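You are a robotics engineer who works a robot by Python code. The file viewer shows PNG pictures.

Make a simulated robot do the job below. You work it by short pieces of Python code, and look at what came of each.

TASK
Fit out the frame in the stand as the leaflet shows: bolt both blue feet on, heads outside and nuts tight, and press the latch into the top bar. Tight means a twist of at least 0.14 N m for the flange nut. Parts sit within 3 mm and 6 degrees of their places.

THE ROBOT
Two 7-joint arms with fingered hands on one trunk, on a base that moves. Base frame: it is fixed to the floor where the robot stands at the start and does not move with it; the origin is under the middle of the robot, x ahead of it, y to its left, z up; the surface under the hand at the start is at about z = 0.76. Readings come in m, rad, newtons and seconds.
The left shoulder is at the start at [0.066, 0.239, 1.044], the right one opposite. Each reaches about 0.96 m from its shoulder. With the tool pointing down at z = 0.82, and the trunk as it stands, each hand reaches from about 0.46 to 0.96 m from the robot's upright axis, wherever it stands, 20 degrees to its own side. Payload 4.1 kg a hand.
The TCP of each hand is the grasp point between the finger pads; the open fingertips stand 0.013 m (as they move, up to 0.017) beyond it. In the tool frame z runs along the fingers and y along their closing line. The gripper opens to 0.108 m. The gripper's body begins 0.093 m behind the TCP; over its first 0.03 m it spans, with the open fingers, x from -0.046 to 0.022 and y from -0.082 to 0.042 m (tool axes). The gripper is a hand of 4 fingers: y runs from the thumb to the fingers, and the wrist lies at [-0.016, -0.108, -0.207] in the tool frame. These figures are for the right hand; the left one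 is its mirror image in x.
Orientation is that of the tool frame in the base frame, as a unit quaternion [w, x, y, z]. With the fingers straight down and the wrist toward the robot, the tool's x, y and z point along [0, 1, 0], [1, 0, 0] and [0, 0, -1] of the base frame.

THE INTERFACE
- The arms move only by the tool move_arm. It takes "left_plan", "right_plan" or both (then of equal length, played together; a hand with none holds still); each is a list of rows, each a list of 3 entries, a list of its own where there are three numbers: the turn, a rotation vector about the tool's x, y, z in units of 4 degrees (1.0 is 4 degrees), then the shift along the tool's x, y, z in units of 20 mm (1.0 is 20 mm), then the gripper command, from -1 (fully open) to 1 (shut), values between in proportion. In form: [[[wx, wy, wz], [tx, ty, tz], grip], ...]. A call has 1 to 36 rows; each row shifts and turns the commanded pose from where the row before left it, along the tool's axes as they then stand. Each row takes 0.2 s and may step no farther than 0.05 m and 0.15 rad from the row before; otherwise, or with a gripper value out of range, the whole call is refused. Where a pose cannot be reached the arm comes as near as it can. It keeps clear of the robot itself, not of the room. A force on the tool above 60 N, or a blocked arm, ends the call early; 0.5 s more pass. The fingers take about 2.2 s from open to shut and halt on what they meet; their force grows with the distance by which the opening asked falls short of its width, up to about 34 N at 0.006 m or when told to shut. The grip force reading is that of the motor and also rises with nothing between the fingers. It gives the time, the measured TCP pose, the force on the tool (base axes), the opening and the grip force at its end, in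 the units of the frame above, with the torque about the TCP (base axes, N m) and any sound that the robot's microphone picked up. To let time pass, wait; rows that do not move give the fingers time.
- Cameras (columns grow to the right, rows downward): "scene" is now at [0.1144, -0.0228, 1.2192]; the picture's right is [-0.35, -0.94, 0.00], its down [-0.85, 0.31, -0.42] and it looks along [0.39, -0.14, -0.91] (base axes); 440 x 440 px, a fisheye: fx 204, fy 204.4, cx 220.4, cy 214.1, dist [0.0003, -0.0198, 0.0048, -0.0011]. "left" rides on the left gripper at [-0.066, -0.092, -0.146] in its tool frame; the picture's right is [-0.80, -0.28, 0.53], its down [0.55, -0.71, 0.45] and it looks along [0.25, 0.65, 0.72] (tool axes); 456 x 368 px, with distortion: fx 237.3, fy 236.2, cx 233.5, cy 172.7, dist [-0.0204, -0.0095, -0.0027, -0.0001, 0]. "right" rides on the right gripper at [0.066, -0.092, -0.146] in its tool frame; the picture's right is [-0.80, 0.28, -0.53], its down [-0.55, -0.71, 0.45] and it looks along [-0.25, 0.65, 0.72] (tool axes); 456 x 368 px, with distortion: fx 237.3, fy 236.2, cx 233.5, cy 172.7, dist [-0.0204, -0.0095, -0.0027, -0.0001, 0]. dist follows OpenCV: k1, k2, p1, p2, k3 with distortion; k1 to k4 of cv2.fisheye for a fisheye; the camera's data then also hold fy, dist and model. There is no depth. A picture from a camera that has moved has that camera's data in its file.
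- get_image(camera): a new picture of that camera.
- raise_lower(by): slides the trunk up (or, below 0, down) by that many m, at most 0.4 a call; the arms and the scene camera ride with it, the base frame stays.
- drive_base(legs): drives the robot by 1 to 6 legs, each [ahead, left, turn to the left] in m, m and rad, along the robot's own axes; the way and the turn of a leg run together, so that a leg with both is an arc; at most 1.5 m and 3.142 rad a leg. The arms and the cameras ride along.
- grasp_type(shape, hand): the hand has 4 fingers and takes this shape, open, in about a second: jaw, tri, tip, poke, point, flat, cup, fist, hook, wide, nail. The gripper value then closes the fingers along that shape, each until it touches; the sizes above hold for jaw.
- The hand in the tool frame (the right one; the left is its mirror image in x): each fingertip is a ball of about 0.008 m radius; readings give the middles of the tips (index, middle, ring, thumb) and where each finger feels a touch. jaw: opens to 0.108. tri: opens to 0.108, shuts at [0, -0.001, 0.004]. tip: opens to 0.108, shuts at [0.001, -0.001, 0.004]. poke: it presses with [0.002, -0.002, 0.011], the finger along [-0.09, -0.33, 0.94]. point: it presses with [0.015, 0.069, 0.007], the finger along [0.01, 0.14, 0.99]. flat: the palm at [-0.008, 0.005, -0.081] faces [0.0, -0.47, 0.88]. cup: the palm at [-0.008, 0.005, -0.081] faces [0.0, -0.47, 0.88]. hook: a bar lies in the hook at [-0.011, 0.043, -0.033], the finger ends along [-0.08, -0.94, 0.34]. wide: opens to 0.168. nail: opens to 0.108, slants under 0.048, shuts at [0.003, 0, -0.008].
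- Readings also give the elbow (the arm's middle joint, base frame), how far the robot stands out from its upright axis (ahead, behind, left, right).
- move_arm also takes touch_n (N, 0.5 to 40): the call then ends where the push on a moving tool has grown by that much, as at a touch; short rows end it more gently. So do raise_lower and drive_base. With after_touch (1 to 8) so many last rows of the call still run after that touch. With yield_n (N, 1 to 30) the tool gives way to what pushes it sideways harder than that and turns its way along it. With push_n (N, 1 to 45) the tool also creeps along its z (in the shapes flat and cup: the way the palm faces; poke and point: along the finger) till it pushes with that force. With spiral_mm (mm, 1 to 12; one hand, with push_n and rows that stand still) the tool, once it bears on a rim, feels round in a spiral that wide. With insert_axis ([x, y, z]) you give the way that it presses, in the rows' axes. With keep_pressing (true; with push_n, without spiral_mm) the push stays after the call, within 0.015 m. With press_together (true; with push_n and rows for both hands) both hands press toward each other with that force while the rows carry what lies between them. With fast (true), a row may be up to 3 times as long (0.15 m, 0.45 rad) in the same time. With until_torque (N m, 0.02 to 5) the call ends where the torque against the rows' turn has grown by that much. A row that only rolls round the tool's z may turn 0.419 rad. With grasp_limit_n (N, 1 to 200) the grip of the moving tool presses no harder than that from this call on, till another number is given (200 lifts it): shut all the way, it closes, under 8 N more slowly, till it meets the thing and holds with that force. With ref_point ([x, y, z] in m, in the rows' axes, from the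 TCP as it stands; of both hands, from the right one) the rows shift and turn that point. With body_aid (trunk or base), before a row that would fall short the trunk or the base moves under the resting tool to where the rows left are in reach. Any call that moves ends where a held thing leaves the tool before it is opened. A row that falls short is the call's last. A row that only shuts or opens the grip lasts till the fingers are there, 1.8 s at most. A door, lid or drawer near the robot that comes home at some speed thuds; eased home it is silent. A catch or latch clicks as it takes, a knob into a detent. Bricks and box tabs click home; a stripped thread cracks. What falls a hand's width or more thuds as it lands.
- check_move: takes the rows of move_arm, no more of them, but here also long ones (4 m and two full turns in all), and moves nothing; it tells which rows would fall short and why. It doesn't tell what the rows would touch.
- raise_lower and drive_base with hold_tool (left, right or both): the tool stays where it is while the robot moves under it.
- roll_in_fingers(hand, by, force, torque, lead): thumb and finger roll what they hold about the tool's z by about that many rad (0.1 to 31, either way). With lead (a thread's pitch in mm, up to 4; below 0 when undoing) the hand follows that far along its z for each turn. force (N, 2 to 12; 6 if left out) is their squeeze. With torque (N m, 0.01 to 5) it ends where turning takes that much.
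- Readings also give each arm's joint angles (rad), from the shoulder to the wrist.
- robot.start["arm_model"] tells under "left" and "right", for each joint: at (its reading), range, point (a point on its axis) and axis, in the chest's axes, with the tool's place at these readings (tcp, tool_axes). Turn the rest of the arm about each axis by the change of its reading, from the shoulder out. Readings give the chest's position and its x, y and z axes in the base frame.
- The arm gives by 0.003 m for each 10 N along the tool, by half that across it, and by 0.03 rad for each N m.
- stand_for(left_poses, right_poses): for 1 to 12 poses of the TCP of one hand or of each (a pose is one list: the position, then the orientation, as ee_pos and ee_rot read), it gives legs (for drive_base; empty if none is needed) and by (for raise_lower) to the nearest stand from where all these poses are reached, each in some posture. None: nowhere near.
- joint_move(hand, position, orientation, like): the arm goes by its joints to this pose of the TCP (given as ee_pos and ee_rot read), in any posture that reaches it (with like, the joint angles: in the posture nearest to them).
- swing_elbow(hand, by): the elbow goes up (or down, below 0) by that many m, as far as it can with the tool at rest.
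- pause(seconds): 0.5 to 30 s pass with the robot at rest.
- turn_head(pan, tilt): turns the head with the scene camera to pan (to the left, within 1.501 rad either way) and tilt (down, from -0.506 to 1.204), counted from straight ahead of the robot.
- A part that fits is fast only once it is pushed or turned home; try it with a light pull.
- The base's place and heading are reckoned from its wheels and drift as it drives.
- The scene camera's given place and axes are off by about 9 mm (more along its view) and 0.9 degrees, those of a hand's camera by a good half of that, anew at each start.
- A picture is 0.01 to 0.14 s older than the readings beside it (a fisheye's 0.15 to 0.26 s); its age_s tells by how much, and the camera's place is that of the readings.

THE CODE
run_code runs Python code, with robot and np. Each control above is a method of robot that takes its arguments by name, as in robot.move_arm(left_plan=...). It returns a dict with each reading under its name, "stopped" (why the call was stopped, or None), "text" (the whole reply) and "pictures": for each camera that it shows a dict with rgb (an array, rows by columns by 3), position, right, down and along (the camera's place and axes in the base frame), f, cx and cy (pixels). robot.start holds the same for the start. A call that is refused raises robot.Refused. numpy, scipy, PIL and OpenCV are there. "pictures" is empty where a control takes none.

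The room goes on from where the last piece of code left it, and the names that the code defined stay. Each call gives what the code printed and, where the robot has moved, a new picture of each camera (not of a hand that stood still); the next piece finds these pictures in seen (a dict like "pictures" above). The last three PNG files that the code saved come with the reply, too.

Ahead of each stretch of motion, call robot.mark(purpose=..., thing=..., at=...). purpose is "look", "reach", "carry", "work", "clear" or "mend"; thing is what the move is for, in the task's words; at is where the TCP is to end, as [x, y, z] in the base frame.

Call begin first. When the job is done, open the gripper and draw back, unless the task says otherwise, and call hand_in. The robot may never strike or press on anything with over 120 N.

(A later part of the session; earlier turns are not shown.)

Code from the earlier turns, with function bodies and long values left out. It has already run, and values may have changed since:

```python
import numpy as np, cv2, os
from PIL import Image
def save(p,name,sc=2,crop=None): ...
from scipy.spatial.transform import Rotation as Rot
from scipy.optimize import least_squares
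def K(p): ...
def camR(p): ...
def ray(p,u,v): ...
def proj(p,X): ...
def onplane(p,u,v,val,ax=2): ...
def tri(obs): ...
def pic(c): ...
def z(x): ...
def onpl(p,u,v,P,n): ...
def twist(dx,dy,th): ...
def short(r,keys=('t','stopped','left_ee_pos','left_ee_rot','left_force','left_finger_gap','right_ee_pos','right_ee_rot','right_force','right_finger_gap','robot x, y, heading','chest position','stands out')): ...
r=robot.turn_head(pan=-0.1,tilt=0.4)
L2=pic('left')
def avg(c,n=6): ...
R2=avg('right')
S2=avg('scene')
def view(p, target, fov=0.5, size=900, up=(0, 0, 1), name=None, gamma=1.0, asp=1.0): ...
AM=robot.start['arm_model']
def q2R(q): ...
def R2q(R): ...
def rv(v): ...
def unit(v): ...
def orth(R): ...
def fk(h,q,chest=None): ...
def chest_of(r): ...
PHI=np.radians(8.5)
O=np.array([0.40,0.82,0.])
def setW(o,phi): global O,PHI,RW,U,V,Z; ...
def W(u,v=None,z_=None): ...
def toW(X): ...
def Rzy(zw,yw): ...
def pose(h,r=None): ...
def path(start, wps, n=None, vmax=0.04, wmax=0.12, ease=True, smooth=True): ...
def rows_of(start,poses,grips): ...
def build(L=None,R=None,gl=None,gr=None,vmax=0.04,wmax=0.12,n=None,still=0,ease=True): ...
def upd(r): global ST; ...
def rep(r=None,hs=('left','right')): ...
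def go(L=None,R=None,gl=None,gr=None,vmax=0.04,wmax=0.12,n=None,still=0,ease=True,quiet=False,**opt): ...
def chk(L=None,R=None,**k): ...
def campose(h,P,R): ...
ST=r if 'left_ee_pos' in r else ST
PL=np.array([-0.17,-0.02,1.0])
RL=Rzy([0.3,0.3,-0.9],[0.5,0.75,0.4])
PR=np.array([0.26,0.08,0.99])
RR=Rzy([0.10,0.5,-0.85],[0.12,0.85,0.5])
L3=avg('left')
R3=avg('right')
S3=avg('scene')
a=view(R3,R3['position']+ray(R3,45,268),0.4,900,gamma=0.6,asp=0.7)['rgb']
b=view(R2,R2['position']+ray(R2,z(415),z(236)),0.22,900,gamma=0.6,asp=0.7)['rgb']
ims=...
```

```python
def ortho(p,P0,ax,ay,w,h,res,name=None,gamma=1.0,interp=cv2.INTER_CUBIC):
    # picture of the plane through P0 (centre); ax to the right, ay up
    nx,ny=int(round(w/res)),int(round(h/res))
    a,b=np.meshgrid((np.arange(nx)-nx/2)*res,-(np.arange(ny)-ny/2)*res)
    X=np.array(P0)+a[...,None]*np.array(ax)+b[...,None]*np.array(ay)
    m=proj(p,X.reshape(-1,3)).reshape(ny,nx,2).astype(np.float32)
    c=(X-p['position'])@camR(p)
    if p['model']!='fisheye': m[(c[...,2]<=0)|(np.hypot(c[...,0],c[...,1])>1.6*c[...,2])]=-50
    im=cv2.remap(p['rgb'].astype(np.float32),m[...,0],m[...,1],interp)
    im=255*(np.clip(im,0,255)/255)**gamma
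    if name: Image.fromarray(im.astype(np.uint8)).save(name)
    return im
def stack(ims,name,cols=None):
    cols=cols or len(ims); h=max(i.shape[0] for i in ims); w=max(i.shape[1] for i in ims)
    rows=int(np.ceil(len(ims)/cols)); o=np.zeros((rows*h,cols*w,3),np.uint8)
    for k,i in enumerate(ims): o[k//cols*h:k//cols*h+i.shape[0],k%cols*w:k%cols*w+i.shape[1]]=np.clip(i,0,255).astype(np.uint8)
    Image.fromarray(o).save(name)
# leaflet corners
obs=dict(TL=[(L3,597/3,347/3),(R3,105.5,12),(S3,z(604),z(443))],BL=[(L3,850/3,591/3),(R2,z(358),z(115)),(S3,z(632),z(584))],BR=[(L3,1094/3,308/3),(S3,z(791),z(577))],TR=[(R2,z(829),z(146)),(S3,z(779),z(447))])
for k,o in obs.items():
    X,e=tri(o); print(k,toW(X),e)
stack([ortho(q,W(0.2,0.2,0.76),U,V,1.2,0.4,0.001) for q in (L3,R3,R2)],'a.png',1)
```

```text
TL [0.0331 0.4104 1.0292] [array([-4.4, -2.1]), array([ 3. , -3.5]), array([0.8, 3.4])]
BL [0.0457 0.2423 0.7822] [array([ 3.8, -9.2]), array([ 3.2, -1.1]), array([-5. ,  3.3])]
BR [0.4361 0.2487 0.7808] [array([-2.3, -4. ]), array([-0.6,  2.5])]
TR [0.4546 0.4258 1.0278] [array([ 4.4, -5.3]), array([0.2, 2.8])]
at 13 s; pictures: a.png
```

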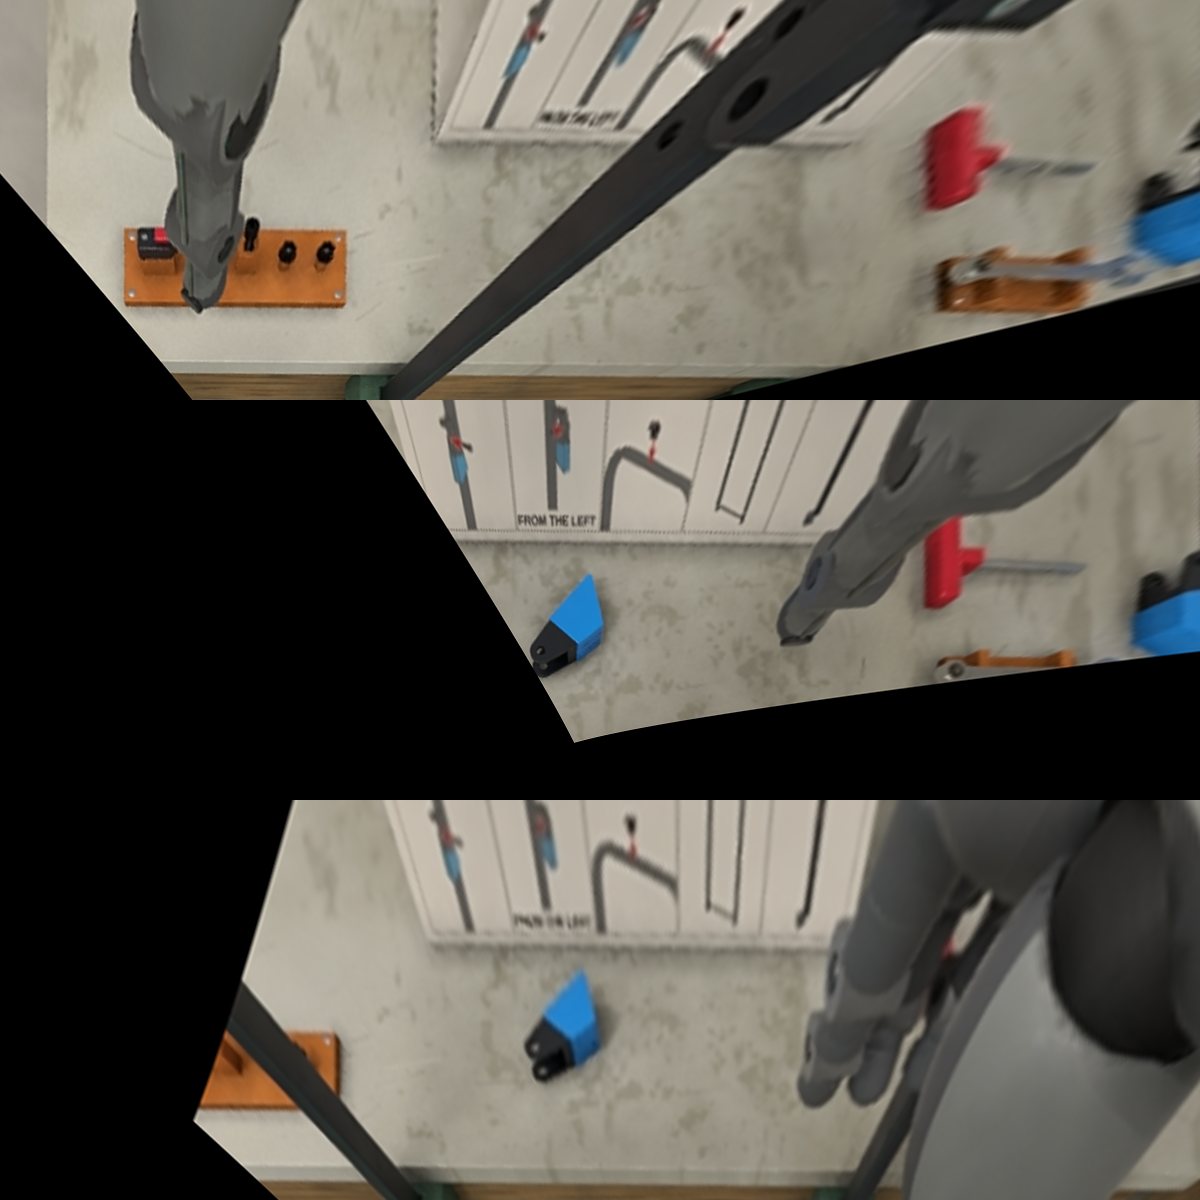

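```python
FR=[]   # frames
STAND=0
CAL={c:np.zeros(6) for c in('scene','left','right')}   # shift (camera axes), turn (camera axes)
BASE={0:np.zeros(3)}    # correction of odometry for each stand: dx,dy,dth about O0
O0=O.copy()
def addfr(q,cam,tag,st=None):
    q=dict(q); q['cam']=cam; q['tag']=tag; q['stand']=STAND; q['st']={k:v for k,v in (st or ST).items() if k!='pictures'}; FR.append(q); return q
def cal(q,CALx=None,BASEx=None,world=False):
    c=(CALx or CAL)[q['cam']]; R=camR(q); P=q['position']+R@c[:3]; R=R@rv(c[3:])
    if world:
        b=(BASEx or BASE)[q['stand']]; B=rv([0,0,b[2]]); P=O0+B@(P-O0)+[b[0],b[1],0]; R=B@R
    o=dict(q); o.update(position=P,right=R[:,0],down=R[:,1],along=R[:,2]); return o
def camrays(p,uv):
    uv=np.atleast_2d(np.array(uv,float)); R=camR(p)
    return np.array([R.T@ray(p,u,v) for u,v in uv])
U0,V0=U.copy(),V.copy()
PL0=dict(bench=np.array([0.76]),leaf=np.array([0.0,0.57,0.0]),floor=np.array([0.]))
def plane(name,PLx=None):
    a=(PLx or PL0)[name]
    if name=='bench': return O0+0.25*U0+0.27*V0+[0,0,a[0]],U0,V0,1.25,0.5
    if name=='floor': return O0+0.2*U0-0.1*V0+[0,0,0],U0,V0,1.6,1.2
    if name=='leaf':
        ax=rv([0,0,a[2]])@U0; hv=np.cross(Z,ax); ay=np.sin(a[1])*hv+np.cos(a[1])*Z
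        return O0+0.24*U0+(0.34+a[0])*V0+[0,0,0.895],ax,ay,0.44,0.34
HM={}
def handmask(cam):
    if cam not in HM:
        m=np.ones((368,456),np.uint8)*255
        poly=np.array([[185,335],[188,290],[222,245],[225,150],[290,100],[330,100],[456,155],[456,368],[425,368],[340,255],[295,295],[250,305],[215,335]])
        if cam=='left': poly=np.c_[467-poly[:,0],poly[:,1]]; poly[poly[:,0]<15,0]=0
        cv2.fillPoly(m,[poly.astype(np.int32)],0); HM[cam]=m
    return HM[cam]
def grayortho(q,name,res):
    P,ax,ay,w,h=plane(name); c=cal(q,world=True)
    g=cv2.cvtColor(ortho(c,P,ax,ay,w,h,res).astype(np.float32),cv2.COLOR_RGB2GRAY)
    mk=np.ones(q['rgb'].shape[:2],np.uint8)*255 if q['cam']=='scene' else handmask(q['cam']).copy()
    mk[:3]=0;mk[-3:]=0;mk[:,:3]=0;mk[:,-3:]=0
    c2=dict(c); c2['rgb']=np.dstack([mk]*3); m=ortho(c2,P,ax,ay,w,h,res,interp=cv2.INTER_LINEAR)[...,0]>250
    return g,m
def o2X(name,res,xy):
    P,ax,ay,w,h=plane(name); nx,ny=int(round(w/res)),int(round(h/res)); xy=np.atleast_2d(xy)
    return P+((xy[:,0]-nx/2)*res)[:,None]*ax-((xy[:,1]-ny/2)*res)[:,None]*ay
def match(i,j,name,res=0.001,half=16,srch=14,thr=0.85,sig=1.5,N=150):
    gi,mi=grayortho(FR[i],name,res); gj,mj=grayortho(FR[j],name,res)
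    f=lambda g:cv2.GaussianBlur(g,(0,0),sig)-cv2.GaussianBlur(g,(0,0),8)
    gi,gj=f(gi),f(gj); k=2*(half+8)+1
    m=cv2.erode((mi&mj).astype(np.uint8),np.ones((k,k),np.uint8)); b=half+srch+1; m[:b]=0;m[-b:]=0;m[:,:b]=0;m[:,-b:]=0
    if m.sum()==0: return None
    pts=cv2.goodFeaturesToTrack(np.clip(gi,-8,8) if name!='leaf' else gi,N,0.01,half*0.8,mask=m,blockSize=half)
    if pts is None: return None
    A=[];B=[]
    for x,y in pts[:,0].astype(int):
        t=gi[y-half:y+half+1,x-half:x+half+1]; s=gj[y-half-srch:y+half+srch+1,x-half-srch:x+half+srch+1]
        c=cv2.matchTemplate(s,t,cv2.TM_CCOEFF_NORMED); yy,xx=np.unravel_index(c.argmax(),c.shape)
        if c.max()<thr or min(xx,yy)<1 or max(xx,yy)>2*srch-1: continue
        g=np.array([c[yy,xx+1]-c[yy,xx-1],c[yy+1,xx]-c[yy-1,xx]])/2
        H=np.array([[c[yy,xx+1]-2*c[yy,xx]+c[yy,xx-1],0],[0,c[yy+1,xx]-2*c[yy,xx]+c[yy-1,xx]]]); H[0,1]=H[1,0]=(c[yy+1,xx+1]-c[yy+1,xx-1]-c[yy-1,xx+1]+c[yy-1,xx-1])/4
        ev=np.linalg.eigvalsh(-H)
        if ev[0]<0.008 or ev[0]<0.12*ev[1]: continue
        d=-np.linalg.solve(H,g); A.append([x,y]); B.append([x+xx-srch+d[0],y+yy-srch+d[1]])
    if len(A)<3: return None
    ci,cj=cal(FR[i],world=True),cal(FR[j],world=True)
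    ui=proj(ci,o2X(name,res,np.array(A,float))); uj=proj(cj,o2X(name,res,np.array(B)))
    return dict(i=i,j=j,pl=name,ri=camrays(ci,ui),rj=camrays(cj,uj),ui=ui,uj=uj,d=np.array(B)-A)
R2f=addfr(R2,'right','R2',r); L3f=addfr(L3,'left','L3'); R3f=addfr(R3,'right','R3'); S3f=addfr(S3,'scene','S3'); L2f=addfr(L2,'left','L2',r)
P,ax,ay,w,h=plane('leaf')
stack([ortho(cal(q),P,ax,ay,w,h,0.001) for q in FR[:4]],'a.png',2)
```

```text
at 13 s; pictures: a.png
```

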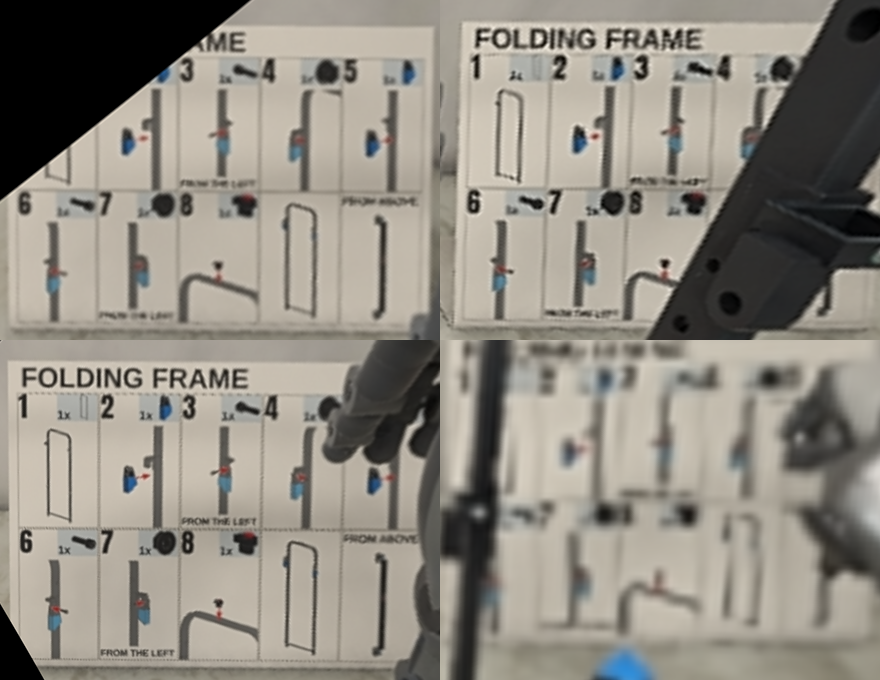

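```python
S2f=addfr(S2,'scene','S2',r)
MT={}
def domatch(pairs=None,srch=14,planes=('bench','leaf')):
    pairs=pairs or [(i,j) for i in range(len(FR)) for j in range(i)]
    for i,j in pairs:
        sc='scene' in (FR[i]['cam'],FR[j]['cam'])
        if FR[i]['cam']==FR[j]['cam']=='scene' and np.linalg.norm(FR[i]['position']-FR[j]['position'])<0.01 and np.linalg.norm(FR[i]['along']-FR[j]['along'])<0.02: continue
        for nm in planes:
            res={'bench':0.002 if sc else 0.0012,'leaf':0.002 if sc else 0.001,'floor':0.004}[nm]
            m=match(i,j,nm,res,srch=srch,half=14,thr=0.8 if sc else 0.85)
            if m: MT[i,j,nm]=m
            else: MT.pop((i,j,nm),None)
EXTRA=[]  # list of point tracks: [(frame index,u,v),...]
def solve(verbose=True,sp=0.0005,sr=0.001):
    cams=['scene','left','right']; stands=[k for k in BASE if k!=0]; nf=len(FR)
    Rs=[camR(q) for q in FR]; ex=[[(i,camrays(FR[i],[u,v])[0]) for i,u,v in t] for t in EXTRA]
    def unpack(x):
        C={c:x[6*k:6*k+6] for k,c in enumerate(cams)}; o=18
        PLx=dict(bench=x[o:o+1],leaf=x[o+1:o+4],floor=np.array([0.])); o+=4
        B={0:np.zeros(3)}
        for k in stands: B[k]=x[o:o+3]; o+=3
        return C,PLx,B,x[o:].reshape(nf,6)
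    def res(x,det=False):
        C,PLx,B,E=unpack(x); Ps=[];RR=[]
        for q,R,e in zip(FR,Rs,E):
            c=C[q['cam']]+e; P=q['position']+R@c[:3]; R=R@rv(c[3:]); b=B[q['stand']]; Bm=rv([0,0,b[2]])
            Ps.append(O0+Bm@(P-O0)+[b[0],b[1],0]); RR.append(Bm@R)
        out=[]; dd={}; pls={k:plane(k,PLx) for k in PLx}
        for key,m in MT.items():
            P0,ax,ay,_,_=pls[m['pl']]; n=np.cross(ax,ay); i,j=m['i'],m['j']
            di=m['ri']@RR[i].T; dj=m['rj']@RR[j].T
            ti=((P0-Ps[i])@n)/(di@n); tj=((P0-Ps[j])@n)/(dj@n)
            e=(Ps[i]+di*ti[:,None])-(Ps[j]+dj*tj[:,None])
            far=(ti>tj)[:,None]; d=np.where(far,di,dj); e=e-d*np.sum(e*d,1)[:,None]
            e=e/np.maximum(ti,tj)[:,None]*230/0.3*min(1,np.sqrt(25/len(e)))
            out.append(e.ravel()); dd[key]=np.median(np.linalg.norm(e,axis=1))*0.3/min(1,np.sqrt(25/len(e)))
        for k,t in enumerate(ex):
            A=np.zeros((3,3)); b=np.zeros(3); ds=[RR[i]@d for i,d in t]
            for (i,_),d in zip(t,ds): M=np.eye(3)-np.outer(d,d); A+=M; b+=M@Ps[i]
            X=np.linalg.solve(A,b); ee=[np.cross(unit(X-Ps[i]),d)*230/0.3 for (i,_),d in zip(t,ds)]
            out+=ee; dd['x',k]=np.round([np.linalg.norm(e)*0.3 for e in ee],2)
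        o=np.concatenate(out); o=o/np.sqrt(1+(o/2.0)**2)**0.9
        pr=[C['scene']/([0.006]*3+[0.012]*3),C['left']/([0.0035]*3+[0.006]*3),C['right']/([0.0035]*3+[0.006]*3),(E/([sp]*3+[sr]*3)).ravel()]+[B[k]/[0.05,0.05,0.05] for k in stands]
        if det: return dd
        return np.concatenate([o]+pr)
    x0=np.concatenate([CAL[c] for c in cams]+[PL0['bench'],PL0['leaf']]+[BASE[k] for k in stands]+[np.zeros(nf*6)])
    s=least_squares(res,x0,x_scale=0.002,max_nfev=25)
    C,PLx,B,E=unpack(s.x); CAL.update(C); PL0.update(PLx); BASE.update(B)
    sd=np.sqrt(np.diag(np.linalg.inv(s.jac.T@s.jac)))
    for k,c in enumerate(cams): print(c,CAL[c]*1000,'sd',(sd[6*k:6*k+6]*1000).round(1))
    print(PL0,(sd[18:22]*1000).round(1),BASE)
    for q,e in zip(FR,E): q['e']=e
    if verbose:
        dd=res(s.x,True); print('; '.join(f"{FR[k[0]]['tag']}-{FR[k[1]]['tag']} {k[2][0]} n{len(MT[k]['ri'])} {v:.2f}" if k[0]!='x' else f'x{k[1]} {v}' for k,v in dd.items()))
        print('frame errors (mm,mrad)',{q['tag']:(round(np.linalg.norm(e[:3])*1000,1),round(np.linalg.norm(e[3:])*1000,1)) for q,e in zip(FR,E)})
import time; t0=time.time()
domatch(srch=20,planes=('bench','leaf','floor'))
for k,m in MT.items(): print(FR[k[0]]['tag'],FR[k[1]]['tag'],k[2],len(m['d']),np.median(m['d'],0),m['d'].std(0))
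solve(); domatch(srch=6,planes=('bench','leaf','floor')); solve(); print(time.time()-t0)
```

```text
L3 R2 bench 50 [0.0603 3.1842] [2.8829 0.3925]
L3 R2 leaf 51 [-9.7857  2.1547] [2.8083 0.3704]
R3 R2 bench 63 [-2.3191  3.5616] [6.267  3.7427]
R3 R2 leaf 48 [-1.313   2.3371] [0.5269 0.2731]
R3 L3 bench 32 [0.301  1.6541] [1.6487 1.7034]
R3 L3 leaf 74 [10.8048  0.4451] [2.5861 0.2727]
S3 R2 leaf 14 [-0.4949 15.1139] [0.3807 0.494 ]
S3 R2 floor 7 [-6.7413  9.9186] [3.17   2.5714]
S3 L3 leaf 11 [ 4.158  14.0488] [0.8595 0.5488]
S3 R3 leaf 14 [ 0.0805 13.8133] [0.2068 0.3354]
L2 S3 floor 14 [-0.0244 -8.6189] [1.1026 1.2276]
S2 R2 leaf 15 [-2.403  15.3287] [0.5695 0.5203]
S2 R2 floor 6 [-5.895  9.124] [1.8662 1.3986]
S2 L3 leaf 8 [ 2.6913 13.8724] [0.6686 0.4754]
S2 R3 leaf 14 [-1.4415 13.6758] [0.2965 0.4251]
S2 L2 floor 10 [-0.6357  7.7125] [0.7029 0.9316]
scene [  1.8045   5.5262   0.9049 -19.4423   4.7603   7.4185] sd [3.3 3.1 2.5 2.8 3.  1.6]
left [-0.6758  1.2485 -4.0128 -0.9976  1.9463 -3.9686] sd [2.1 2.1 1.8 2.2 2.  1.5]
right [ 3.6575  2.0594 -2.1049 -3.2765  3.1563 -4.1421] sd [1.7 2.1 1.4 2.  2.1 1.6]
{'bench': array([0.7548]), 'leaf': array([-0.0072,  0.5251, -0.0042]), 'floor': array([0.])} [2.3 2.1 3.4 3.8] {0: array([0., 0., 0.])}
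L3-R2 b n50 0.07; L3-R2 l n51 0.09; R3-R2 b n63 1.03; R3-R2 l n48 0.06; R3-L3 b n32 0.16; R3-L3 l n74 0.07; S3-R2 l n14 0.13; S3-R2 f n7 1.23; S3-L3 l n11 0.14; S3-R3 l n14 0.13; L2-S3 f n14 0.55; S2-R2 l n15 0.09; S2-R2 f n6 0.92; S2-L3 l n8 0.08; S2-R3 l n14 0.08; S2-L2 f n10 0.33
frame errors (mm,mrad) {'R2': (np.float64(0.3), np.float64(0.6)), 'L3': (np.float64(0.1), np.float64(0.5)), 'R3': (np.float64(0.3), np.float64(0.6)), 'S3': (np.float64(0.2), np.float64(1.1)), 'L2': (np.float64(0.1), np.float64(0.5)), 'S2': (np.float64(0.2), np.float64(1.1))}
scene [  2.563   12.5011  -2.3161 -13.8216   2.8251   5.8157] sd [2.7 2.2 1.9 1.9 2.3 1.3]
left [-2.1182  3.07   -3.5204  0.0676  3.1109 -5.0458] sd [2.  1.9 1.7 2.  1.7 1.3]
right [ 2.2656  2.8961 -1.5918 -1.8684  5.5979 -5.1298] sd [1.6 2.  1.4 1.8 1.9 1.5]
{'bench': array([0.753]), 'leaf': array([-0.0047,  0.5239, -0.0066]), 'floor': array([0.])} [2.  1.9 2.8 3.5] {0: array([0., 0., 0.])}
L3-R2 b n51 0.10; L3-R2 l n55 0.09; R3-R2 b n38 0.10; R3-R2 l n56 0.04; R3-L3 b n31 0.17; R3-L3 l n86 0.05; S3-R2 l n19 0.11; S3-R2 f n5 1.23; S3-L3 l n23 0.14; S3-R3 l n24 0.12; L2-S3 f n16 0.55; S2-R2 l n21 0.11; S2-R2 f n6 0.99; S2-L3 l n18 0.12; S2-R3 l n22 0.10; S2-L2 f n18 0.37; S3-R2 b n14 0.20; S3-L3 b n20 0.27; S3-R3 b n4 0.79; S2-R2 b n10 0.15; S2-L3 b n20 0.27; S2-R3 b n3 0.35
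frame errors (mm,mrad) {'R2': (np.float64(0.3), np.float64(0.8)), 'L3': (np.float64(0.2), np.float64(0.7)), 'R3': (np.float64(0.2), np.float64(0.8)), 'S3': (np.float64(0.2), np.float64(1.2)), 'L2': (np.float64(0.2), np.float64(0.8)), 'S2': (np.float64(0.2), np.float64(1.1))}
20.591551542282104
at 13 s; pictures: none, as the robot has not moved
```

```python
for k in [k for k in MT if k[2]=='floor']: MT.pop(k)
solve(False)
def grid(im,P0w,w,h,res,step,axn=(0,1),sg=(1,1)):
    im=np.ascontiguousarray(np.clip(im,0,255).astype(np.uint8)); ny,nx=im.shape[:2]; ov=im.copy()
    a0,b0=P0w[axn[0]],P0w[axn[1]]
    for a in np.arange(np.ceil((a0-w/2)/step)*step,a0+w/2,step):
        x=int(round(nx/2+sg[0]*(a-a0)/res)); cv2.line(ov,(x,0),(x,ny),(255,255,0),1); cv2.putText(im,f'{a*1000:.0f}',(x+2,12),0,0.4,(255,0,0),1); cv2.putText(ov,f'{a*1000:.0f}',(x+2,12),0,0.4,(255,0,0),1)
    for b in np.arange(np.ceil((b0-h/2)/step)*step,b0+h/2,step):
        y=int(round(ny/2-sg[1]*(b-b0)/res)); cv2.line(ov,(0,y),(nx,y),(255,255,0),1); cv2.putText(im,f'{b*1000:.0f}',(2,y-2),0,0.4,(255,0,0),1); cv2.putText(ov,f'{b*1000:.0f}',(2,y-2),0,0.4,(255,0,0),1)
    return cv2.addWeighted(im,0.75,ov,0.25,0)
def og(q,c,kind,w,h,res,step=0.01,gamma=0.6):
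    c=np.array(c,float); ax,ay,axn,sg={'top':(U,V,(0,1),(1,1)),'front':(U,Z,(0,2),(1,1)),'left':(-V,Z,(1,2),(-1,1)),'right':(V,Z,(1,2),(1,1))}[kind]
    return grid(ortho(cal(q),W(c),ax,ay,w,h,res,gamma=gamma,interp=cv2.INTER_LANCZOS4),c,w,h,res,step,axn,sg)
stack([og(S3f,[-0.005,-0.04,1.0],'front',0.1,0.16,0.0002),og(L3f,[-0.02,-0.02,1.01],'left',0.1,0.16,0.0002),og(S3f,[0.47,-0.04,1.0],'front',0.1,0.16,0.0002)],'a.png')
stack([og(R3f,[0.165,0.17,0.753+0.03],'top',0.14,0.14,0.0002),og(R2f,[0.165,0.17,0.753+0.03],'top',0.14,0.14,0.0002)],'b.png')
stack([view(cal(L3f),L3f['position']+ray(L3f,432,45),0.25,700,gamma=0.7)['rgb'],view(cal(S3f),S3f['position']+ray(S3f,366,233),0.2,700,gamma=0.7)['rgb'],view(cal(R3f),R3f['position']+ray(R3f,338,348),0.25,700,gamma=0.7)['rgb']],'c.png')
```

```text
scene [ 5.9181 12.5532  1.6694 -9.7967  0.5665  6.1123] sd [3.1 3.1 2.7 2.6 2.7 1.9]
left [-3.7951 -0.7348 -3.0105 -0.3633  3.3054 -3.4623] sd [2.4 2.5 2.  2.1 2.3 1.8]
right [ 3.6166 -0.5126 -1.9524 -1.1752  4.8802 -3.8237] sd [1.8 2.5 1.9 2.2 2.3 2. ]
{'bench': array([0.7588]), 'leaf': array([-0.009,  0.524, -0.006]), 'floor': array([0.])} [3.2 3.6 3.  3.7] {0: array([0., 0., 0.])}
at 13 s; pictures: a.png, b.png
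```

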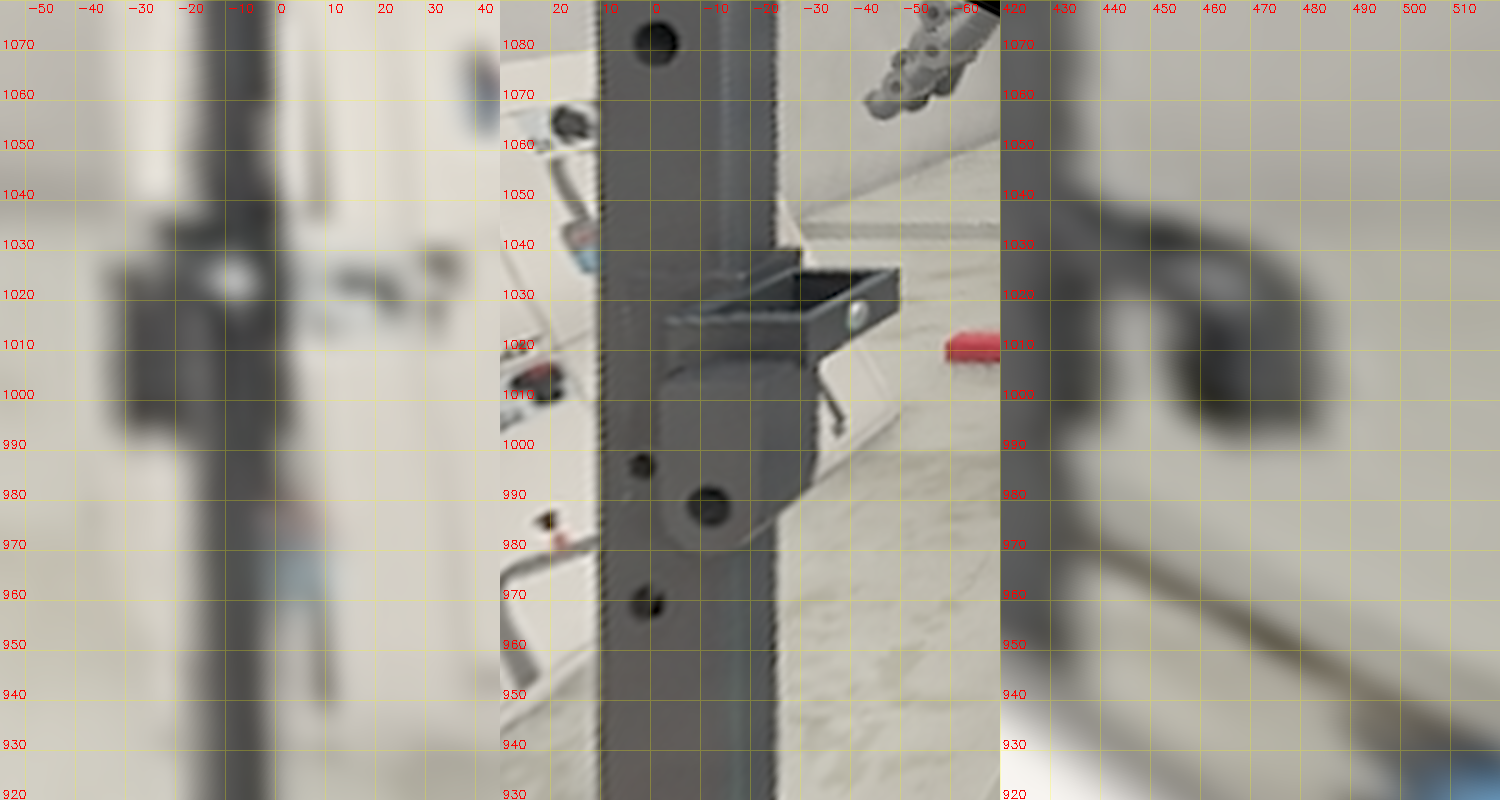

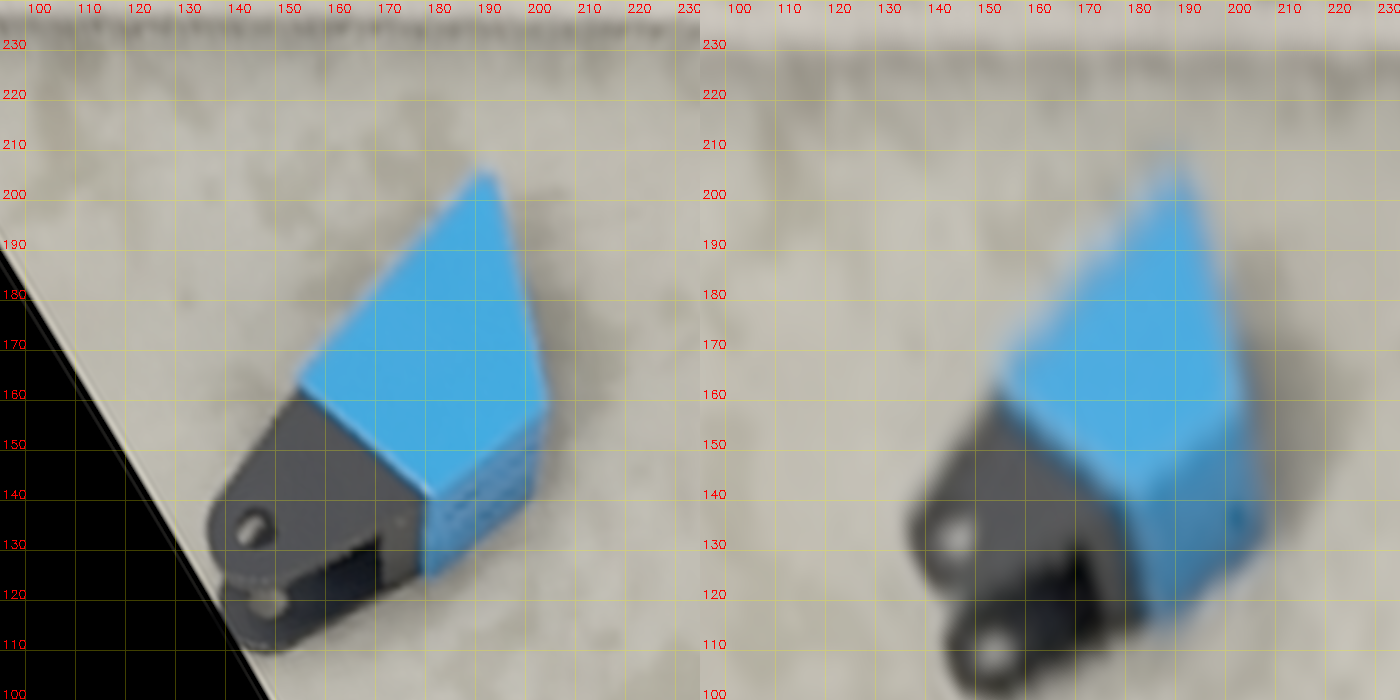

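```python
stack([view(cal(L3f),L3f['position']+ray(L3f,432,45),0.2,500,gamma=0.7)['rgb'],view(cal(S3f),S3f['position']+ray(S3f,366,233),0.15,500,gamma=0.7)['rgb'],view(cal(R3f),R3f['position']+ray(R3f,338,348),0.22,500,gamma=0.7)['rgb']],'c.png')
stack([og(q,[0.80,0.2,0.786],'top',0.2,0.2,0.0004,0.02) for q in (L3f,S2f,R3f)],'b.png')
```

```text
at 13 s; pictures: c.png, b.png
```

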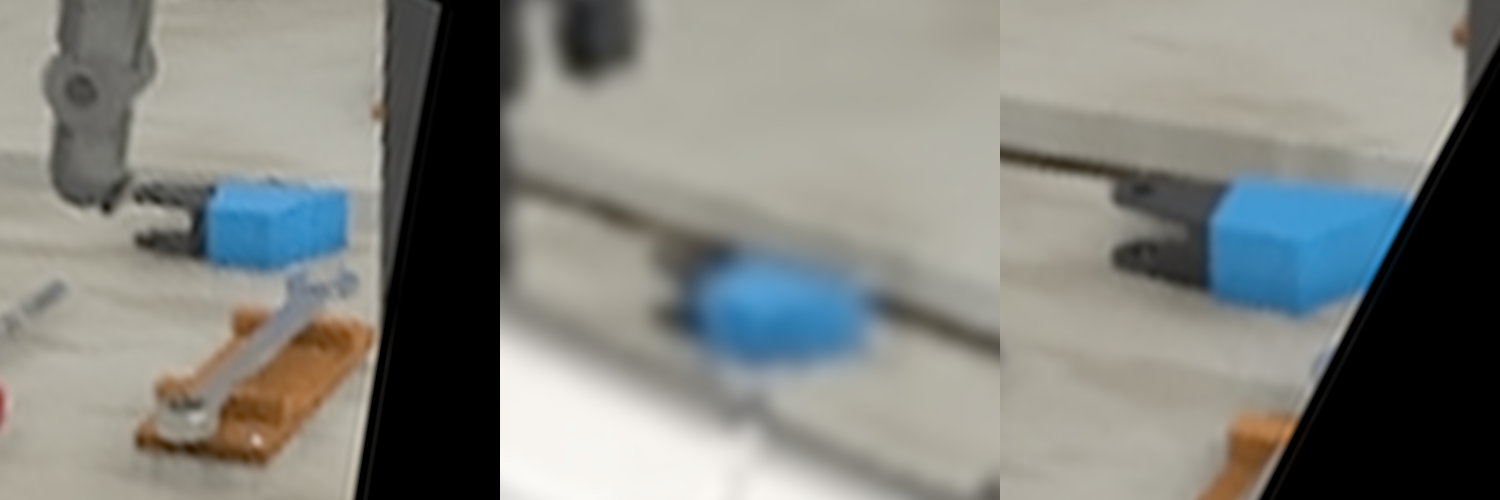

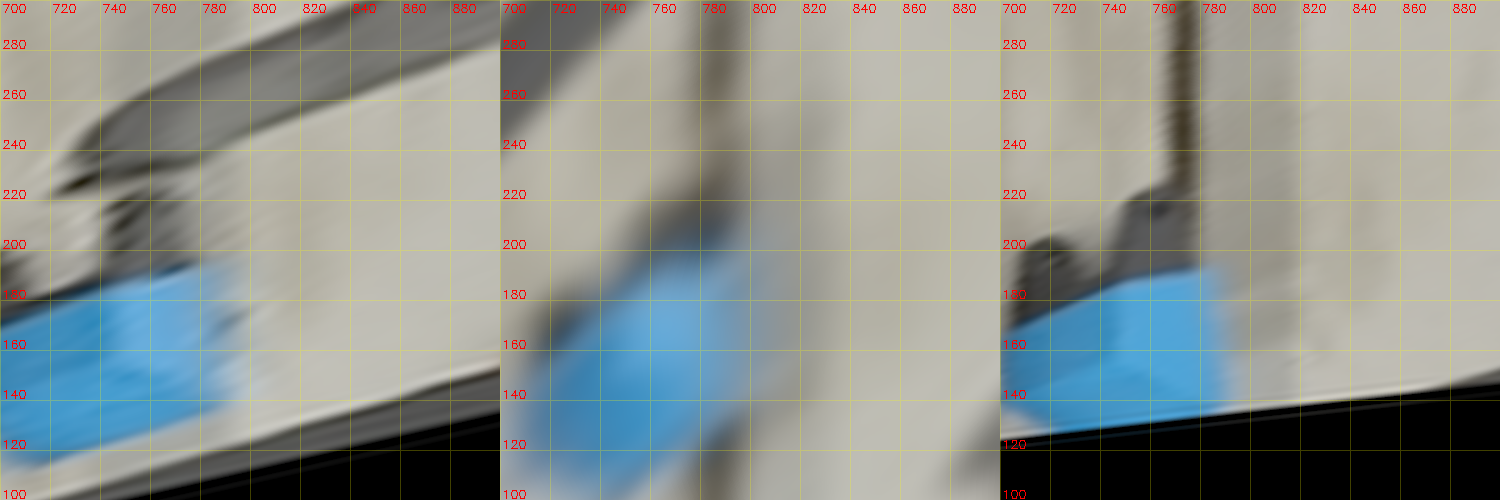

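```python
LIM={h:np.array(AM[h]['range']) for h in AM}
def ik(h,P,R,q0,chest,it=60,wq=None,lam=0.02):
    q=np.array(q0,float)
    for _ in range(it):
        p,T,pts,axs=fk(h,q,chest)
        e=np.r_[P-p,0.3*Rot.from_matrix(R@T.T).as_rotvec()]
        if np.linalg.norm(e)<2e-4: break
        J=np.vstack([np.cross(axs,p-pts).T,0.3*axs.T])
        free=np.ones(7)
        for _k in range(3):
            Jf=J*free; dq=Jf.T@np.linalg.solve(Jf@Jf.T+lam**2*np.eye(6),e)
            bad=((q+dq<LIM[h][:,0])|(q+dq>LIM[h][:,1]))&(free>0)
            if not bad.any(): break
            free[bad]=0.0 if _k else 0.15
        dq*=min(1,0.3/max(1e-9,np.abs(dq).max())); q=np.clip(q+dq,LIM[h][:,0],LIM[h][:,1])
    return q,np.linalg.norm(e)
def chestW(u,v,yaw,zc=1.043):
    a=PHI+np.pi/2+yaw; return W(u,v,zc),rv([0,0,a])
def segd(a,b,c,d,n=14):
    A=a+np.linspace(0,1,n)[:,None]*(b-a); t=np.clip(((A-c)@(d-c))/((d-c)@(d-c)),0,1)
    return np.min(np.linalg.norm(A-(c+t[:,None]*(d-c)),axis=1))
OBST={'postL':([0,0.01,0.1],[0,0.01,1.16],0.015),'postR':([0.45,0.01,0.1],[0.45,0.01,1.16],0.015),'top':([0.03,0.01,1.21],[0.42,0.01,1.21],0.015),'lugL':([-0.02,-0.02,0.92],[-0.01,-0.02,1.02],0.02),'lugR':([0.47,-0.02,0.92],[0.46,-0.02,1.02],0.02),'clampL':([-0.03,-0.02,0.75],[0.03,-0.02,0.75],0.03),'clampR':([0.42,-0.02,0.75],[0.48,-0.02,0.75],0.03)}
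def clear(h,q,chest):
    p,T,pts,axs=fk(h,q,chest); S,E,Wr=[toW(pts[i]) for i in(1,3,5)]; Hb=toW(p+T@[0,-0.03,-0.11])
    out={}
    for nm,(a,b,r_) in dict(up=(S,E,0.06),fore=(E,Wr,0.05),wr=(Wr,Hb,0.055)).items():
        for k,(c,d,r2) in OBST.items(): out[nm+'-'+k]=segd(a,b,np.array(c,float),np.array(d,float))-r_-r2
        A=a+np.linspace(0,1,8)[:,None]*(b-a)
        du=np.maximum(np.maximum(-0.36-A[:,0],A[:,0]-1.9),0); dv=np.maximum(0.04-A[:,1],0); dz=np.maximum(A[:,2]-0.76,0)
        out[nm+'-bench']=np.min(np.sqrt(du**2+dv**2+dz**2))-r_
        du=np.maximum(np.maximum(0.03-A[:,0],A[:,0]-0.46),0); s_=np.clip((A[:,1]-0.255)*0.5+(A[:,2]-0.76)*0.866,0,0.31)
        out[nm+'-leaf']=np.min(np.sqrt(du**2+(A[:,1]-0.255-0.5*s_)**2+(A[:,2]-0.76-0.866*s_)**2))-r_
    k=min(out,key=out.get); return round(out[k],3),k,E.round(2),Wr.round(2)
def follow(h,q,chest,wps,start=None):
    p,T,_,_=fk(h,q,chest); st=start or (p,T); res=[]
    for w_ in wps:
        worst=(9,); em=0
        for P,R in path(st,[w_],path(st,[w_],None,0.04,0.15,False),ease=False):
            q,e=ik(h,P,R,q,chest,15); em=max(em,e); c=clear(h,q,chest)
            if c[0]<worst[0]: worst=c
        res.append((q.round(2),round(em,3),worst[:2],c[2:])); st=w_
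    return res
for h in('left','right'): print(h,clear(h,ST[h+'_joint angles'],chest_of(ST)))
print('sack',[toW(onplane(cal(S2f),z(u),z(v),0.02)) for u,v in[(248,900),(200,955),(215,850)]], 'floorfoot',toW([0.88,-0.10,0]))
fa=np.array([0.663,0.749,0]); fc=np.array([0.749,-0.663,0]); tl=np.radians(30)
Rpick=Rzy(fa*np.sin(tl)+[0,0,-np.cos(tl)],fc); Ppick=np.array([0.146,0.134,0.773])+0.043*fa+0.005*fc
Lw=[(W(-0.2,0.12,0.90),Rpick),(W(Ppick+[-0.03,-0.02,0.06]),Rpick),(W(Ppick),Rpick),(W(-0.15,0.13,0.9),Rpick),(W(-0.1,-0.05,0.93),Rzy([0.866,0,-0.5],[0,1,0])),(W(-0.023,-0.015,0.95),Rzy([0.866,0,-0.5],[0,1,0])),(W(-0.16,0.13,0.81),Rzy([0,0,-1],[0.7,0.7,0])),(W(-0.05,-0.02,0.994),Rzy([1,0,0],[0,0.7,-0.7]))]
Rw=[(W(-0.02,-0.10,0.88),Rzy([0,0.707,0.707],[-1,0,0])),(W(-0.023,-0.02,0.94),Rzy([0,0.707,0.707],[-1,0,0])),(W(-0.15,-0.1,0.92),Rzy([0,0.5,-0.7],[0,0.7,0.5])),(W(-0.10,0.13,0.79),Rzy([0,0,-1],[0.7,0.7,0])),(W(-0.15,-0.1,0.92),Rzy([0,0,-1],[0,1,0])),(W(0.0,-0.02,0.994),Rzy([-1,0,0],[0,0.3,1]))]
for stand in[(-0.42,-0.45,-0.7),(-0.38,-0.5,-0.55)]:
    ch=chestW(*stand); print('STAND',stand)
    for h,wp in(('left',Lw),('right',Rw)):
        for x in follow(h,ST[h+'_joint angles'],ch,wp): print(h,x)
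```

```text
left (np.float64(0.154), 'wr-lugL', array([-0.52, -0.37,  0.99]), array([-0.3 , -0.16,  1.15]))
right (np.float64(0.065), 'wr-top', array([ 0.32, -0.41,  0.95]), array([ 0.24, -0.12,  1.11]))
sack [array([-0.9215, -0.149 ,  0.02  ]), array([-1.0151, -0.3727,  0.02  ]), array([-1.0903, -0.0091,  0.02  ])] floorfoot [ 0.3387 -0.9808  0.    ]
STAND (-0.42, -0.45, -0.7)
left (array([ 0.91,  1.31, -0.73,  2.3 ,  1.47, -0.91, -0.57]), np.float64(0.0), (np.float64(0.048), 'wr-postL'), (array([-0.68,  0.13,  1.03]), array([-0.34,  0.12,  1.09])))
left (array([ 1.32,  0.4 , -1.  ,  1.17,  1.34, -0.9 , -0.84]), np.float64(0.0), (np.float64(0.037), 'wr-postL'), (array([-0.33,  0.08,  0.99]), array([0.01, 0.15, 1.02])))
left (array([ 1.34,  0.24, -0.99,  0.8 ,  1.45, -0.83, -1.11]), np.float64(0.0), (np.float64(0.053), 'wr-bench'), (array([-0.28,  0.04,  0.98]), array([0.04, 0.17, 0.96])))
left (array([ 1.01,  1.18, -0.8 ,  2.19,  1.42, -0.95, -0.56]), np.float64(0.0), (np.float64(0.05), 'wr-postL'), (array([-0.63,  0.14,  1.02]), array([-0.29,  0.13,  1.09])))
left (array([ 0.34, -0.24, -0.64,  2.44, -0.56, -1.74,  1.44]), np.float64(0.001), (np.float64(0.077), 'fore-bench'), (array([-0.38, -0.21,  0.7 ]), array([-0.29, -0.16,  1.02])))
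left (array([ 0.52, -0.28, -0.5 ,  2.2 , -0.49, -1.65,  1.49]), np.float64(0.0), (np.float64(0.034), 'wr-lugL'), (array([-0.33, -0.19,  0.73]), array([-0.21, -0.12,  1.04])))
left (array([ 0.6 ,  0.32, -0.33,  2.12,  0.28, -1.93,  0.56]), np.float64(0.0), (np.float64(0.028), 'fore-bench'), (array([-0.46,  0.  ,  0.76]), array([-0.25,  0.06,  1.02])))
left (array([ 0.52, -0.39, -0.37,  2.36, -0.3 , -1.79,  2.2 ]), np.float64(0.0), (np.float64(0.024), 'fore-bench'), (array([-0.31, -0.22,  0.75]), array([-0.26, -0.11,  1.06])))
right (array([ 0.15, -0.09,  0.12,  1.6 , -1.08,  1.5 , -0.4 ]), np.float64(0.0), (np.float64(0.079), 'wr-lugR'), (array([-0.16, -0.46,  0.67]), array([ 0.09, -0.26,  0.75])))
right (array([ 0.34, -0.13,  0.09,  1.53, -1.14,  1.37, -0.35]), np.float64(0.0), (np.float64(0.026), 'wr-lugL'), (array([-0.14, -0.4 ,  0.69]), array([ 0.09, -0.18,  0.81])))
right (array([ 0.39, -0.12, -0.05,  2.51, -2.66,  1.7 ,  2.97]), np.float64(0.018), (np.float64(0.031), 'wr-lugL'), (array([-0.13, -0.38,  0.7 ]), array([-0.12, -0.29,  1.02])))
right (array([ 0.7 , -0.07,  0.05,  1.39, -2.66,  1.32,  2.97]), np.float64(0.232), (np.float64(-0.057), 'wr-postL'), (array([-0.06, -0.31,  0.77]), array([ 0.03, -0.03,  0.92])))
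right (array([ 0.45, -0.02, -0.13,  2.3 , -2.66,  1.78,  2.97]), np.float64(0.209), (np.float64(-0.071), 'wr-lugL'), (array([-0.09, -0.38,  0.71]), array([-0.1 , -0.23,  1.01])))
right (array([ 0.97, -0.12,  0.6 ,  0.81, -1.26,  1.97,  2.34]), np.float64(0.108), (np.float64(0.018), 'wr-lugL'), (array([-0.04, -0.25,  0.84]), array([ 0.21, -0.04,  0.89])))
STAND (-0.38, -0.5, -0.55)
left (array([ 1.  ,  1.16, -0.75,  2.1 ,  1.62, -0.99, -0.83]), np.float64(0.0), (np.float64(0.071), 'wr-postL'), (array([-0.67,  0.06,  1.02]), array([-0.34,  0.12,  1.09])))
left (array([ 1.41,  0.23, -0.97,  0.88,  1.51, -0.93, -1.15]), np.float64(0.0), (np.float64(0.037), 'wr-postL'), (array([-0.3 ,  0.  ,  1.01]), array([0.01, 0.15, 1.02])))
left (array([ 1.52, -0.05, -0.83,  0.22,  1.65, -0.91, -1.62]), np.float64(0.02), (np.float64(0.022), 'fore-postL'), (array([-0.22, -0.08,  1.02]), array([0.02, 0.15, 0.95])))
left (array([ 1.65, -0.  , -1.87,  0.04,  2.86, -1.28, -1.84]), np.float64(0.233), (np.float64(0.033), 'fore-postL'), (array([-0.23, -0.07,  1.04]), array([-0.02,  0.2 ,  1.01])))
left (array([ 1.6 ,  0.36, -1.59,  0.04,  2.86, -1.28,  0.26]), np.float64(0.406), (np.float64(0.073), 'wr-postL'), (array([-0.32,  0.02,  1.07]), array([-0.21,  0.34,  1.04])))
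left (array([ 1.67,  0.36, -1.6 ,  0.04,  2.86, -1.39,  0.32]), np.float64(0.399), (np.float64(0.071), 'wr-leaf'), (array([-0.32,  0.01,  1.1 ]), array([-0.2 ,  0.33,  1.09])))
left (array([ 1.49,  0.36, -2.04,  0.04,  2.86, -1.09, -0.5 ]), np.float64(0.353), (np.float64(0.071), 'wr-bench'), (array([-0.34,  0.03,  1.02]), array([-0.26,  0.36,  0.98])))
left (array([ 1.6 ,  0.36, -1.39,  0.04,  2.86, -1.09,  0.95]), np.float64(0.374), (np.float64(0.064), 'wr-leaf'), (array([-0.32,  0.02,  1.08]), array([-0.2 ,  0.33,  1.04])))
right (array([ 0.43,  0.91, -0.76,  1.8 , -2.84, -0.89,  1.85]), np.float64(0.0), (np.float64(0.054), 'wr-lugR'), (array([ 0.18, -0.57,  0.83]), array([ 0.09, -0.26,  0.75])))
right (array([ 0.63,  0.82, -0.76,  1.73, -2.82, -0.77,  1.93]), np.float64(0.0), (np.float64(0.026), 'wr-lugL'), (array([ 0.19, -0.5 ,  0.85]), array([ 0.09, -0.18,  0.81])))
right (array([ 0.38, -0.16, -0.04,  2.47, -2.79,  1.66,  2.95]), np.float64(0.035), (np.float64(0.031), 'wr-lugL'), (array([-0.12, -0.39,  0.7 ]), array([-0.11, -0.28,  1.02])))
right (array([ 0.63, -0.14,  0.21,  1.5 , -2.79,  1.31,  2.95]), np.float64(0.234), (np.float64(-0.056), 'wr-postL'), (array([-0.08, -0.32,  0.75]), array([ 0.03, -0.05,  0.91])))
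right (array([ 0.42, -0.1 , -0.07,  2.31, -2.79,  1.79,  2.95]), np.float64(0.212), (np.float64(-0.068), 'wr-lugL'), (array([-0.09, -0.38,  0.71]), array([-0.09, -0.23,  1.01])))
right (array([ 0.96, -0.13,  0.76,  0.92, -1.38,  1.96,  2.36]), np.float64(0.112), (np.float64(0.018), 'wr-lugL'), (array([-0.04, -0.25,  0.83]), array([ 0.21, -0.04,  0.89])))
at 13 s; pictures: none, as the robot has not moved
```

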